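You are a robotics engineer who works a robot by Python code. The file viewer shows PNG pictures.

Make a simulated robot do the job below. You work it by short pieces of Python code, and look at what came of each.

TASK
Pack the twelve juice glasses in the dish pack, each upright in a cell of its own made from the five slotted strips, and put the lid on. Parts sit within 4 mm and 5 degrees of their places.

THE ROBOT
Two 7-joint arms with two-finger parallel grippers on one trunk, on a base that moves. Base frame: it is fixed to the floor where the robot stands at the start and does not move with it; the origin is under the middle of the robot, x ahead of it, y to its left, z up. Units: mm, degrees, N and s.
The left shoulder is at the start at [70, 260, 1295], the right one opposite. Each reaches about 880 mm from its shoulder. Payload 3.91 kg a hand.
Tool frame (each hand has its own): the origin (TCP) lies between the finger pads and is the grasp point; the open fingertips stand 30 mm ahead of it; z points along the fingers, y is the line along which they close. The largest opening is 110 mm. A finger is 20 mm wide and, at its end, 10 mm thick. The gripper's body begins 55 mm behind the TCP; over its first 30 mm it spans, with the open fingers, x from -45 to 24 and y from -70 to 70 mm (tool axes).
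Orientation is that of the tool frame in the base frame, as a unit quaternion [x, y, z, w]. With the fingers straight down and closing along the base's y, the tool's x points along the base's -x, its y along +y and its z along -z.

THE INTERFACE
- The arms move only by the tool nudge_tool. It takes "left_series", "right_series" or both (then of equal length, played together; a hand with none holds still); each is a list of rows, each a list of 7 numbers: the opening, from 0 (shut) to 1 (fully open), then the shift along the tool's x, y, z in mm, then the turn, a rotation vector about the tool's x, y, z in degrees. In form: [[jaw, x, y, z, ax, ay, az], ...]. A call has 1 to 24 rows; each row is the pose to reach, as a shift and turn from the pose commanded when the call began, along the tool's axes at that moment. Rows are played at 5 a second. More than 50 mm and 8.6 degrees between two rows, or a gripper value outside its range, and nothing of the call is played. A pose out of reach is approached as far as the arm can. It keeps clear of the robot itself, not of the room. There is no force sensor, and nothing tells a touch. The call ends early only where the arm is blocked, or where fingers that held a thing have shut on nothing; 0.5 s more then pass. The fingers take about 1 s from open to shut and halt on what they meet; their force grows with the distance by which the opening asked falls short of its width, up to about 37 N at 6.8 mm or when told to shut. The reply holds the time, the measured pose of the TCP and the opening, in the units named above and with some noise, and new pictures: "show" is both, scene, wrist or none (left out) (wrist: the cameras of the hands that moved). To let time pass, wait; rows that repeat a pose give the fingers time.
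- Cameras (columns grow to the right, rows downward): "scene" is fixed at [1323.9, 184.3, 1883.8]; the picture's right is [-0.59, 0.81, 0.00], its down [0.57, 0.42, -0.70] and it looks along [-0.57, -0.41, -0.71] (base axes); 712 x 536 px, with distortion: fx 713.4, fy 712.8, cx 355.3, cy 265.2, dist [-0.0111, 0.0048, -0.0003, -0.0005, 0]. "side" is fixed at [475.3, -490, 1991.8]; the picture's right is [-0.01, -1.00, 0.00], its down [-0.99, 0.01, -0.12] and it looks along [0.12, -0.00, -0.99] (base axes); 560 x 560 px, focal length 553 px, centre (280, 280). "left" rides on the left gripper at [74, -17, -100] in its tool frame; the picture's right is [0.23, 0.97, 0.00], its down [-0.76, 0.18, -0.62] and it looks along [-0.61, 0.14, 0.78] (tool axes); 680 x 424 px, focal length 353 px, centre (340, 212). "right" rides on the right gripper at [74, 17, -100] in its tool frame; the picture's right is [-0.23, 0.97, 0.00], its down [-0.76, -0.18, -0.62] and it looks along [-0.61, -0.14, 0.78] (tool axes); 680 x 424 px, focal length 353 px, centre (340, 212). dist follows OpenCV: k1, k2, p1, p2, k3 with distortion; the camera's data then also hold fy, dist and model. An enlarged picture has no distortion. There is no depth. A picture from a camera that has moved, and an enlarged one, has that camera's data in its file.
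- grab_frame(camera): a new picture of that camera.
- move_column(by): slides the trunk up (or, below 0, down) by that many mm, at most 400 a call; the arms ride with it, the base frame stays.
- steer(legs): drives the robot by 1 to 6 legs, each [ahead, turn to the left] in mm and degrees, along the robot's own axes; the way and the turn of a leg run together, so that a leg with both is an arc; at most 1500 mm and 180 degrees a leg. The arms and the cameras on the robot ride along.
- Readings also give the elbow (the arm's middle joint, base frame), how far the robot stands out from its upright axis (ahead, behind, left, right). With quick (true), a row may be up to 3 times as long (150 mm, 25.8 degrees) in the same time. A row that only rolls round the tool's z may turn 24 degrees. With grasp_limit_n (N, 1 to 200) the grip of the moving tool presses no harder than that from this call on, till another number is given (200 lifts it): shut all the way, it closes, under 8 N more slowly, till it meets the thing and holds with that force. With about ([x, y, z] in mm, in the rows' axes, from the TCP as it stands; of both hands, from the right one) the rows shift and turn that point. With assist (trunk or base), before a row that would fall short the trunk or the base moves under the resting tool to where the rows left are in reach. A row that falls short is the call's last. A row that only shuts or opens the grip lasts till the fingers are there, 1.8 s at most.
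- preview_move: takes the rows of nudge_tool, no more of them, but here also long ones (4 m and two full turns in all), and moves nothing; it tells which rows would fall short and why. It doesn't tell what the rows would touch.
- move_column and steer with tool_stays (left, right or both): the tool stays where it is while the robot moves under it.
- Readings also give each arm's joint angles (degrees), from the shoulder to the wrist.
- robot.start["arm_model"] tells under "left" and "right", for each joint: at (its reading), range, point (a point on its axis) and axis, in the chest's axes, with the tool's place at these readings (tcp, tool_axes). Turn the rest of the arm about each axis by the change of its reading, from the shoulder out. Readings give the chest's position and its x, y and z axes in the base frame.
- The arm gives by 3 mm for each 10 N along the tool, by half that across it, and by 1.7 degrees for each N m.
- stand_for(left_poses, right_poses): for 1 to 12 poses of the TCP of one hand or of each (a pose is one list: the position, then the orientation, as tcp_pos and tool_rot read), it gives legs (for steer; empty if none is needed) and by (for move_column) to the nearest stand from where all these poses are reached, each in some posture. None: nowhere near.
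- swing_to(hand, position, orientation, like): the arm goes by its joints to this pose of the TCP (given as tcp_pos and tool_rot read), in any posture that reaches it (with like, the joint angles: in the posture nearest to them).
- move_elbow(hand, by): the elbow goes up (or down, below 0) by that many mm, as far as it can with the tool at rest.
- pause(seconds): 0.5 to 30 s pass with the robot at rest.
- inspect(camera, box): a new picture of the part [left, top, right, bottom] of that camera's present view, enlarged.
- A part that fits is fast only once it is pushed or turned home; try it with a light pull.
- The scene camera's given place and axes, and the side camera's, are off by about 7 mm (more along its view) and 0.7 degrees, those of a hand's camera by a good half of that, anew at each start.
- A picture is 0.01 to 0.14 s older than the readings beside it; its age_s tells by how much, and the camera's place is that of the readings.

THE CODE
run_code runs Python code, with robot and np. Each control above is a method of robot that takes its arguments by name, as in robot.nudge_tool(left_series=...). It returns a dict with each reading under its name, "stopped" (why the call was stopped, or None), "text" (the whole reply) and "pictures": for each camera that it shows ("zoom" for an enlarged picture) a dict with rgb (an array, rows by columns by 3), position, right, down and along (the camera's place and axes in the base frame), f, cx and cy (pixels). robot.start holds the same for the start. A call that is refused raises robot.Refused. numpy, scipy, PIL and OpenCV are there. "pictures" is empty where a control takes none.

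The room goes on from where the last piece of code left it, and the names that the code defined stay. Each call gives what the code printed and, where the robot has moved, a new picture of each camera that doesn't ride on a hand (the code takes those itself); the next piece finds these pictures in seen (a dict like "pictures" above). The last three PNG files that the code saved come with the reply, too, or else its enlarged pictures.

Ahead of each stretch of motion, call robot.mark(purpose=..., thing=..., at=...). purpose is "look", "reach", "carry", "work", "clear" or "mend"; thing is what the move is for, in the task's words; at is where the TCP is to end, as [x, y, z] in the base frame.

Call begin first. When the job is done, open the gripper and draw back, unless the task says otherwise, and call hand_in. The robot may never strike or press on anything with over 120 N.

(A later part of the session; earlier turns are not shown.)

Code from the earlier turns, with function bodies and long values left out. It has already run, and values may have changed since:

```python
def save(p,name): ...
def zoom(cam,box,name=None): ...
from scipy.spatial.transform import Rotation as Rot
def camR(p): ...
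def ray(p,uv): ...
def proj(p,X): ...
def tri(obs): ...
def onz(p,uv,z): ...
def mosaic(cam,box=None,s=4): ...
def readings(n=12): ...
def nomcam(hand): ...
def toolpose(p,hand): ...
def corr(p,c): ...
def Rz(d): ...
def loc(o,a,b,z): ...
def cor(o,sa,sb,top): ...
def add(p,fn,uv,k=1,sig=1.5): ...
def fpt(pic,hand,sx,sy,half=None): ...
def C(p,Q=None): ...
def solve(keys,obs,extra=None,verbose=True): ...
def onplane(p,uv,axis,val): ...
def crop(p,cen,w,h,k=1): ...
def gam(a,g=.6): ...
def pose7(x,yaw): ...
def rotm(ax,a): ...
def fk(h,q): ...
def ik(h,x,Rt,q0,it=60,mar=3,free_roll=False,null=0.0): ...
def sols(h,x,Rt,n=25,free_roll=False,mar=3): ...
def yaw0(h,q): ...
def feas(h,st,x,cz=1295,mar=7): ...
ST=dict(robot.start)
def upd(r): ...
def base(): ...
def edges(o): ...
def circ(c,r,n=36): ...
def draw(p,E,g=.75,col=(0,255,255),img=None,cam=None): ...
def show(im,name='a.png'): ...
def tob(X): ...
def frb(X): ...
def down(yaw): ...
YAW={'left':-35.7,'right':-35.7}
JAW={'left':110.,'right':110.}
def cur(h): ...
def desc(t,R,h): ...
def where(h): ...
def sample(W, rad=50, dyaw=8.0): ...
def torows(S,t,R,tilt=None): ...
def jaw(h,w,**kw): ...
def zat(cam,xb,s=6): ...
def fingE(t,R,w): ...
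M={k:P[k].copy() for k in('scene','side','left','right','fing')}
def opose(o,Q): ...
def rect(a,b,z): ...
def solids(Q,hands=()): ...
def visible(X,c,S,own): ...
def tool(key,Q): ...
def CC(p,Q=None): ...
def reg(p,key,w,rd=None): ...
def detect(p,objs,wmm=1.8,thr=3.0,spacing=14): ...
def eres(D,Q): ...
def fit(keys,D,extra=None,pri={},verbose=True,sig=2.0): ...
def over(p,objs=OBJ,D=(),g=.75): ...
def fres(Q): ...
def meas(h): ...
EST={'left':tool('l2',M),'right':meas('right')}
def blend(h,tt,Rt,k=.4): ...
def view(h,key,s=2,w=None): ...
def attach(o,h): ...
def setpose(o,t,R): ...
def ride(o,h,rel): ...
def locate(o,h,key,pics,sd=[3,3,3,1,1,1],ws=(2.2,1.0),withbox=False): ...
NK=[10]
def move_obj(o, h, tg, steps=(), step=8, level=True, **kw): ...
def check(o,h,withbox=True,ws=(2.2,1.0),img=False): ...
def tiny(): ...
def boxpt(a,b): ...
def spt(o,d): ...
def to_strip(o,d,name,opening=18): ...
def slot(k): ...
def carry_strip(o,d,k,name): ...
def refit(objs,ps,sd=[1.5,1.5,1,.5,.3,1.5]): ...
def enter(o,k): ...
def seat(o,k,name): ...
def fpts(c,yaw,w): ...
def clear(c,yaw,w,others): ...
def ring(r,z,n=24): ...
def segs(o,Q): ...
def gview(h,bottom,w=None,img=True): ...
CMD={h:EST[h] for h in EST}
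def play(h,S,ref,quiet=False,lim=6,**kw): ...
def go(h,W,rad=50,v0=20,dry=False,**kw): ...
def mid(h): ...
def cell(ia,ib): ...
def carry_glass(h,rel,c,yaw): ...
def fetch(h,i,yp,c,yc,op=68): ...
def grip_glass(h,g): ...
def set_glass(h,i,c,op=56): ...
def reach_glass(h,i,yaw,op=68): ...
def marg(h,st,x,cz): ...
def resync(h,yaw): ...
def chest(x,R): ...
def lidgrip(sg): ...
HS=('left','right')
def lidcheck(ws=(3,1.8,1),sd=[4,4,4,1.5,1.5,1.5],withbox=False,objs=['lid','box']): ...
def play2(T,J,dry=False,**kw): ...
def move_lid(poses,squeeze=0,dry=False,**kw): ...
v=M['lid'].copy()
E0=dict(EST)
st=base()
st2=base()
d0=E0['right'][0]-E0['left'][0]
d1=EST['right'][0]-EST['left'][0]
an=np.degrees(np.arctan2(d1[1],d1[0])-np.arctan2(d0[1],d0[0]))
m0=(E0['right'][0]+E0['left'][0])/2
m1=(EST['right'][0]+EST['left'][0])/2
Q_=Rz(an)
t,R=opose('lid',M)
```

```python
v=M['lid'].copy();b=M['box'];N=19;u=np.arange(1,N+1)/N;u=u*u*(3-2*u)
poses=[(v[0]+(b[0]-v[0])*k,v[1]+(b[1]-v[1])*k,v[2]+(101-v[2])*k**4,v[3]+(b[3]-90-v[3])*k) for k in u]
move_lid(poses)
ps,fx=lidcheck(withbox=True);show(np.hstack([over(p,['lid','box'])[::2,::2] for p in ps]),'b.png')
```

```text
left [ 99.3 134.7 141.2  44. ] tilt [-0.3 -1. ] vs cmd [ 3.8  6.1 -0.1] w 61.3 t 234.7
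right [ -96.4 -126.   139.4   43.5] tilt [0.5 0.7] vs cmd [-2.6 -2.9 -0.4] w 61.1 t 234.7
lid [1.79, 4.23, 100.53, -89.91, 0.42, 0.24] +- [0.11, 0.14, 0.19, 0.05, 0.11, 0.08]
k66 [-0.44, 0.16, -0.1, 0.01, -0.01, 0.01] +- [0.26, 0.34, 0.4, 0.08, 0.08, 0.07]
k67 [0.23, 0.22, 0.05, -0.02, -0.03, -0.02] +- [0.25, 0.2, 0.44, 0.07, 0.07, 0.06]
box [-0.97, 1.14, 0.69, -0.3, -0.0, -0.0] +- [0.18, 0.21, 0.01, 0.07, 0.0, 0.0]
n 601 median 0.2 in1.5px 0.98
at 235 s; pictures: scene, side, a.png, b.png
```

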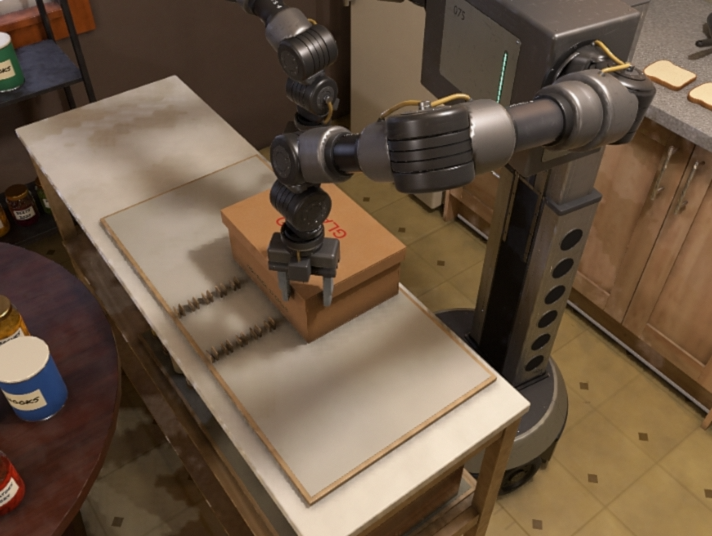

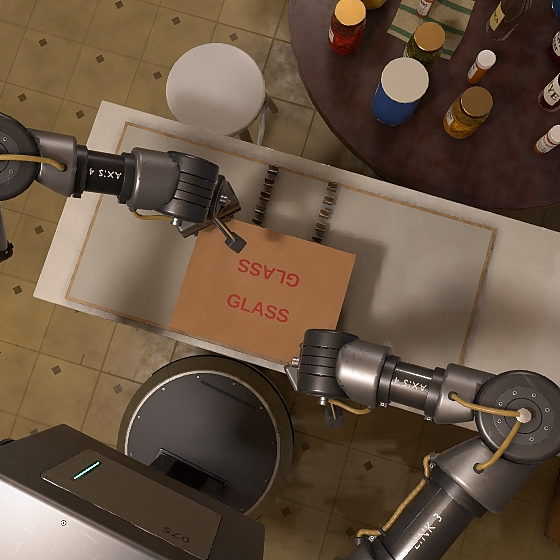

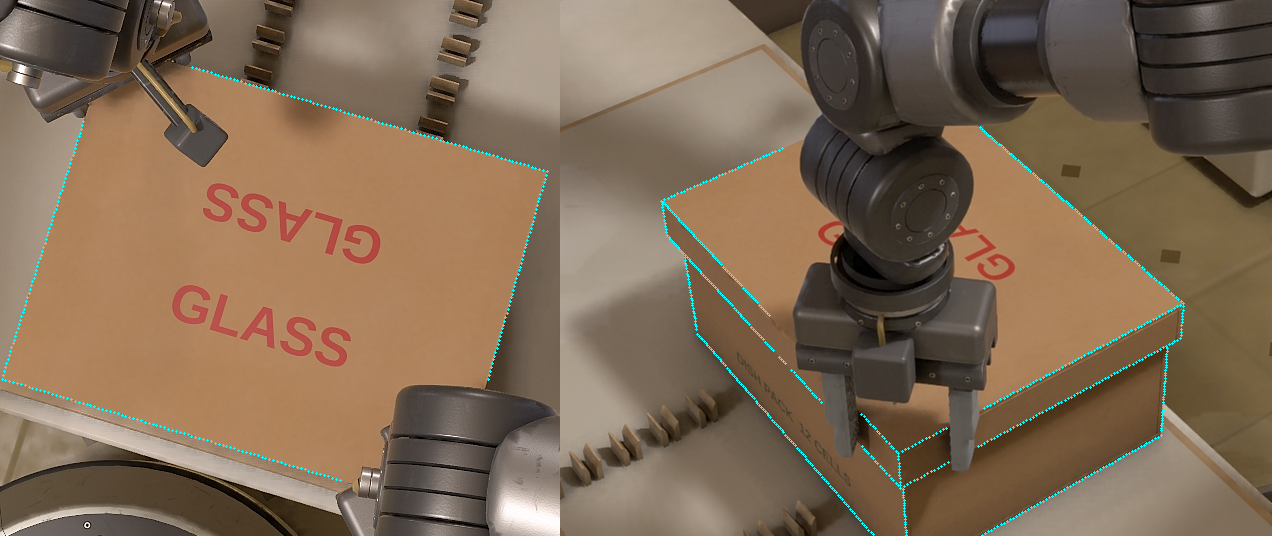

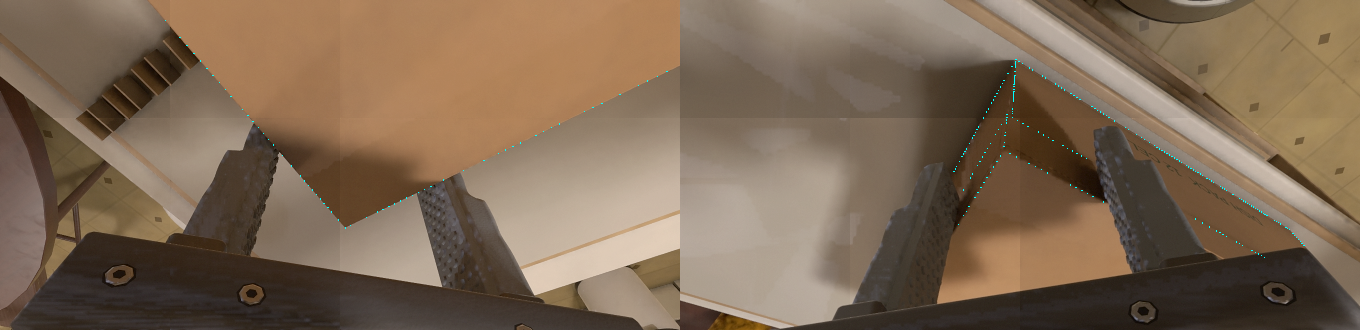

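```python
M['box']=np.array([-.62,1.37,.69,-.24,0,0]);b=M['box']
move_lid([(b[0]+.5,b[1]+.6,98,b[3]-90),(b[0]+.3,b[1]+.4,95,b[3]-90)])
ps,fx=lidcheck();tiny()
```

```text
left [ 96.2 130.8 136.4  44. ] tilt [-0.5 -0.7] vs cmd [1.7 5.1 1.8] w 61.2 t 235.8
right [ -98.8 -129.   134.3   43.5] tilt [0.4 1.1] vs cmd [-2.5 -4.2 -1.3] w 61.0 t 235.8
lid [-0.66, 0.97, 95.62, -90.1, 0.14, 0.13] +- [0.11, 0.13, 0.18, 0.05, 0.11, 0.08]
k68 [0.33, -0.09, 0.09, -0.0, -0.01, 0.01] +- [0.25, 0.34, 0.4, 0.08, 0.08, 0.07]
k69 [0.47, 0.44, 0.14, 0.03, -0.04, -0.05] +- [0.22, 0.16, 0.45, 0.06, 0.07, 0.05]
n 599 median 0.23 in1.5px 0.97
at 236 s; pictures: scene, side, a.png, t.png
```

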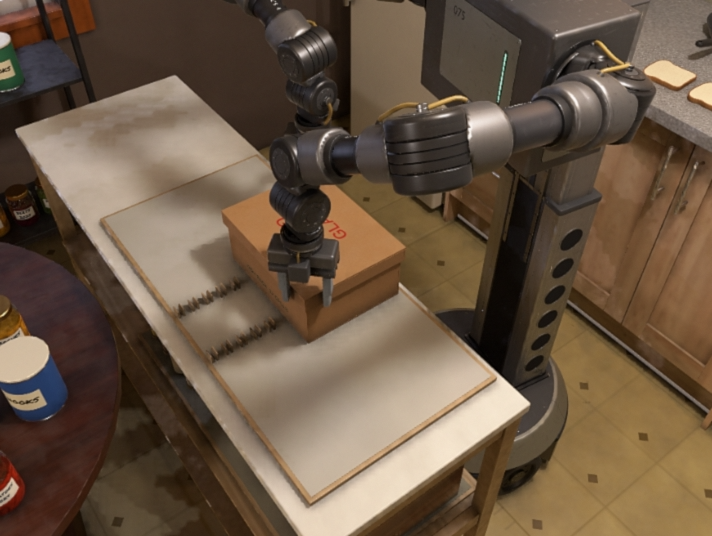

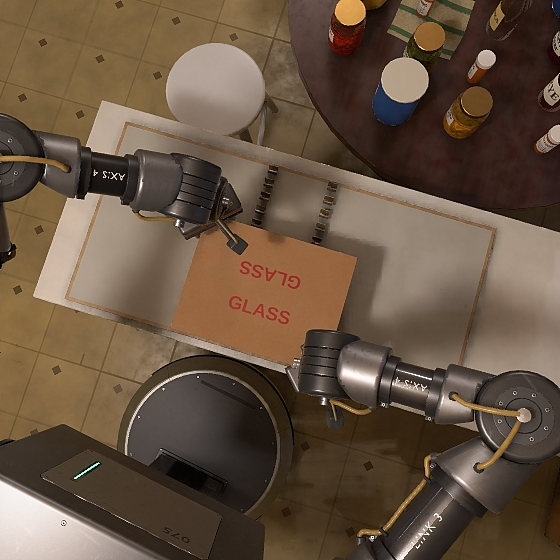

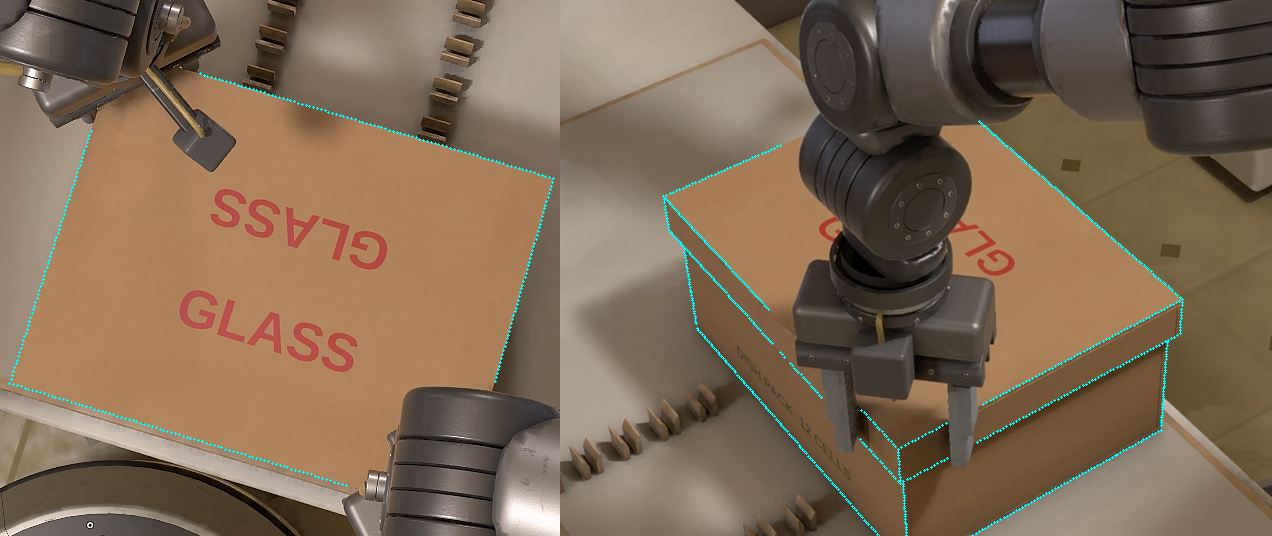

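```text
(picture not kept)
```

```python
robot.mark(purpose='work',thing='lid',at=frb([*boxpt(-97,-130),102]).tolist())
move_lid([(b[0],b[1]-.2,z,b[3]-90) for z in(92,88,84)])
ps,fx=lidcheck();v=M['lid'].copy()
assert v[2]<86 and np.abs(v[4:]).max()<.8
move_lid([((b[0]+v[0])/2,(b[1]+v[1])/2,z,b[3]-90) for z in(78,72,67,64,61.5)]);M['lid'][2]=64.2
ps,fx=lidcheck(withbox=True)
```

```text
left [ 97.8 129.6 124.1  43.6] tilt [-0.7 -0.4] vs cmd [2.9 3.8 1.7] w 61.4 t 236.8
right [ -98.8 -129.6  123.5   43.3] tilt [0.1 1.1] vs cmd [-2.2 -5.2 -1. ] w 60.2 t 236.8
lid [-0.47, 0.08, 84.07, -90.45, -0.1, 0.18] +- [0.11, 0.13, 0.19, 0.05, 0.11, 0.09]
k70 [0.13, -0.07, 0.01, -0.0, -0.02, 0.03] +- [0.25, 0.34, 0.4, 0.08, 0.08, 0.07]
k71 [-0.13, 0.37, 0.01, -0.01, 0.0, 0.03] +- [0.21, 0.16, 0.46, 0.07, 0.07, 0.05]
n 561 median 0.27 in1.5px 0.97
left [ 97.2 132.5 103.3  43.9] tilt [-0.4 -0.6] vs cmd [3.  5.6 3.6] w 61.4 t 238.1
right [ -98.2 -128.1  103.6   43.6] tilt [0.3 1.4] vs cmd [-1.9 -4.2  1.5] w 60.2 t 238.1
lid [-0.74, 1.81, 64.13, -90.21, -0.03, 0.05] +- [0.12, 0.15, 0.2, 0.05, 0.11, 0.09]
k72 [0.12, -0.06, 0.01, -0.0, -0.01, 0.01] +- [0.25, 0.34, 0.41, 0.08, 0.08, 0.07]
k73 [-0.28, 0.27, -0.07, -0.0, 0.01, -0.0] +- [0.25, 0.2, 0.46, 0.07, 0.08, 0.06]
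box [-0.78, 1.21, 0.69, -0.22, -0.0, -0.0] +- [0.18, 0.2, 0.01, 0.07, 0.0, 0.0]
n 548 median 0.23 in1.5px 0.97
at 238 s; pictures: scene, side, a.png
```

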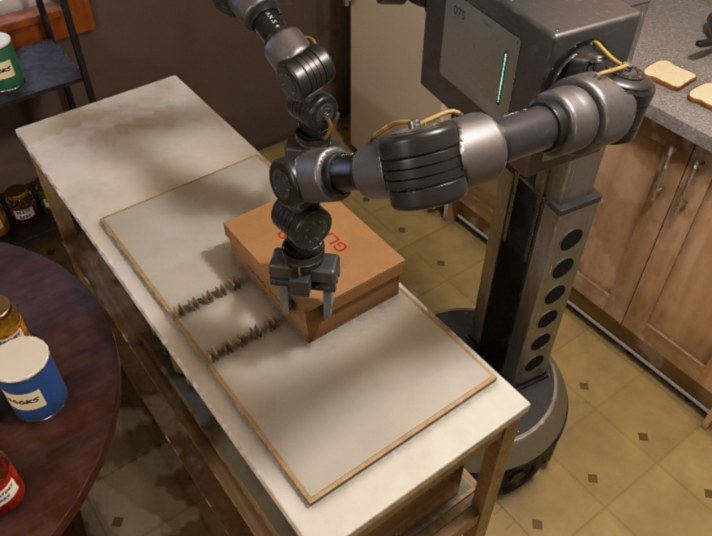

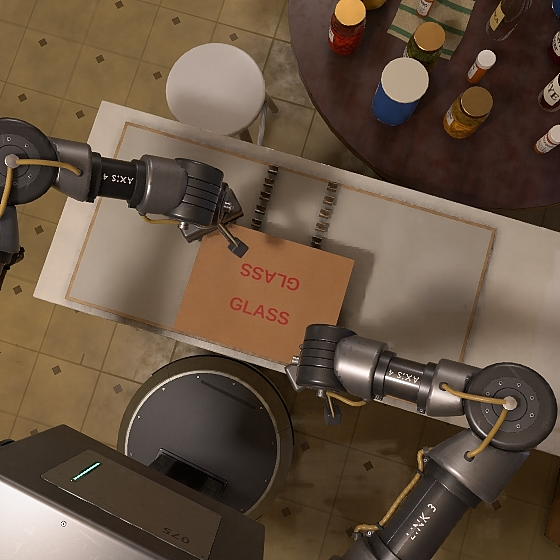

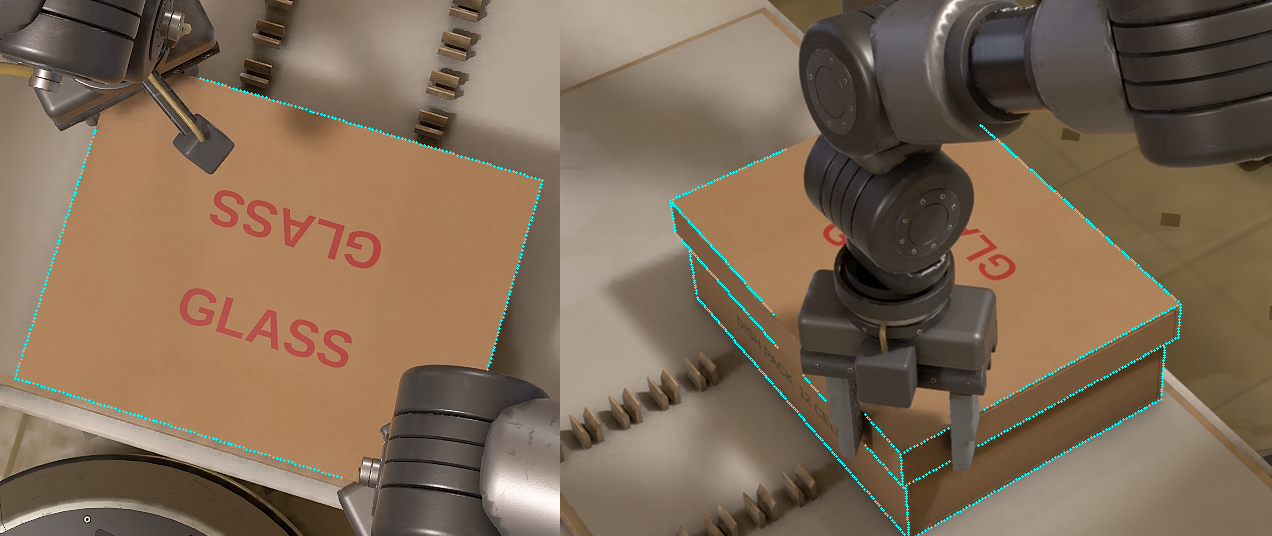

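```python
robot.mark(purpose='clear',thing='lid',at=frb([-125,-185,215]).tolist())
T={}
for h,sg in(('left',1),('right',-1)):
    t,R=CMD[h];T[h]=[(frb(tob(t)+[sg*da,sg*db,dz]),R) for da,db,dz in[(1.5,2,1),(3,4,2),(5,6,10),(8,12,32),(10,24,62),(10,40,92),(10,52,110),(10,56,115)]]
play2(T,[76,92,100,110,110,110,110,110])
fx=[zat('side',[0,0,80],2.9),zat('scene',[0,0,60],2.8)]
pr={'lid':(M['lid'].copy(),np.array([3,3,3,1,1,1.])),'box':(M['box'].copy(),np.array([2,2,.01,.5,.005,.005]))}
for w in(2.5,1.5,1):fit(['lid','box'],sum([detect(p,['lid','box'],w,spacing=9) for p in fx],[]),None,pr,verbose=w==1)
show(np.hstack([gam(p['rgb'],.8)[:536] for p in fx]))
```

```text
left [105.3 181.3 214.7  43.8] tilt [0.  0.4] vs cmd [ 1.  -1.6  0. ] w 109.9 t 240.1
right [-107.  -178.2  216.3   43.7] tilt [0.1 0.4] vs cmd [-0.8  1.7 -0.8] w 109.8 t 240.1
lid [0.66, 3.39, 64.71, -90.24, 0.02, 0.05] +- [0.13, 0.14, 0.22, 0.06, 0.13, 0.09]
box [-0.96, 1.13, 0.69, -0.3, -0.0, -0.0] +- [0.24, 0.27, 0.01, 0.12, 0.0, 0.0]
n 496 median 0.16 in1.5px 0.99
at 240 s; pictures: scene, side, a.png
```

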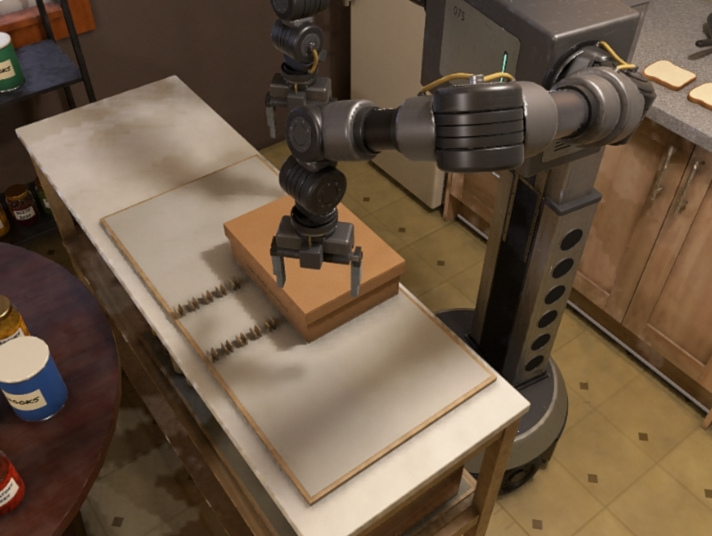

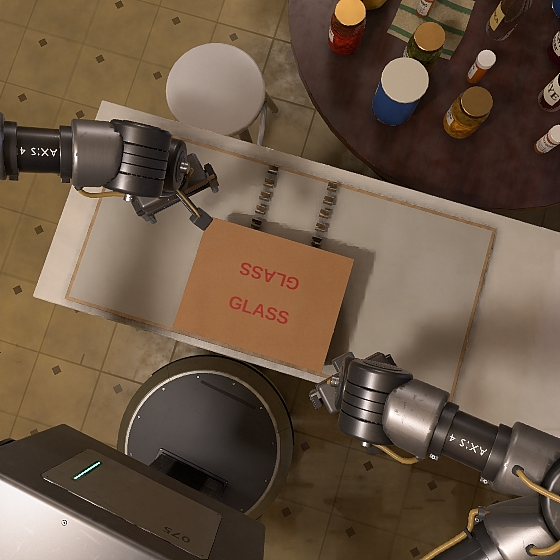

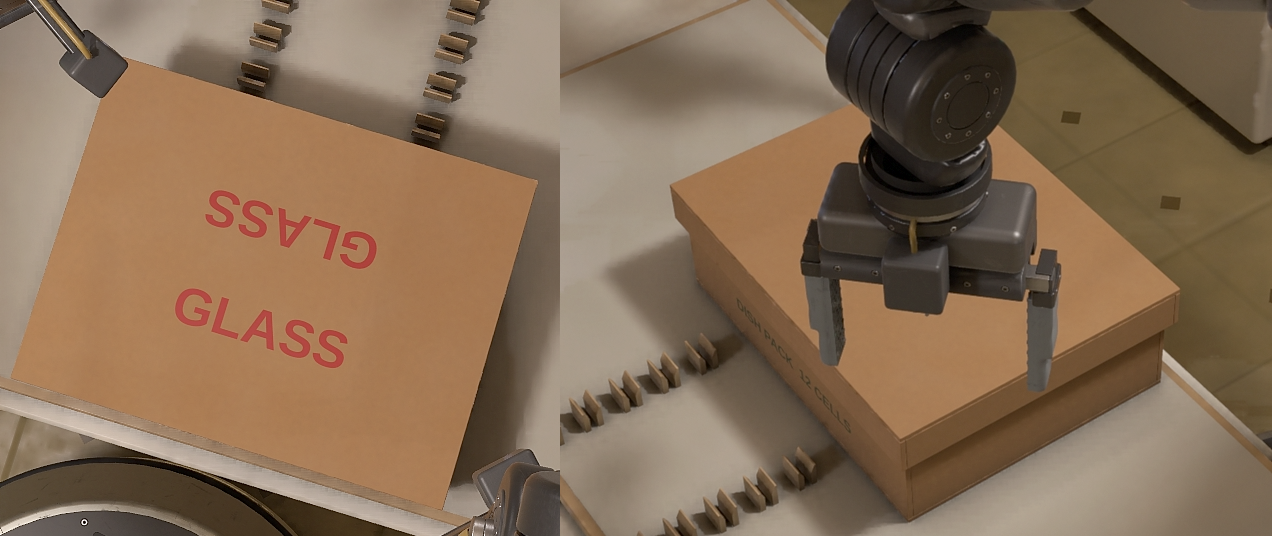

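Request:
hand_in()

```text
Handed in.
```

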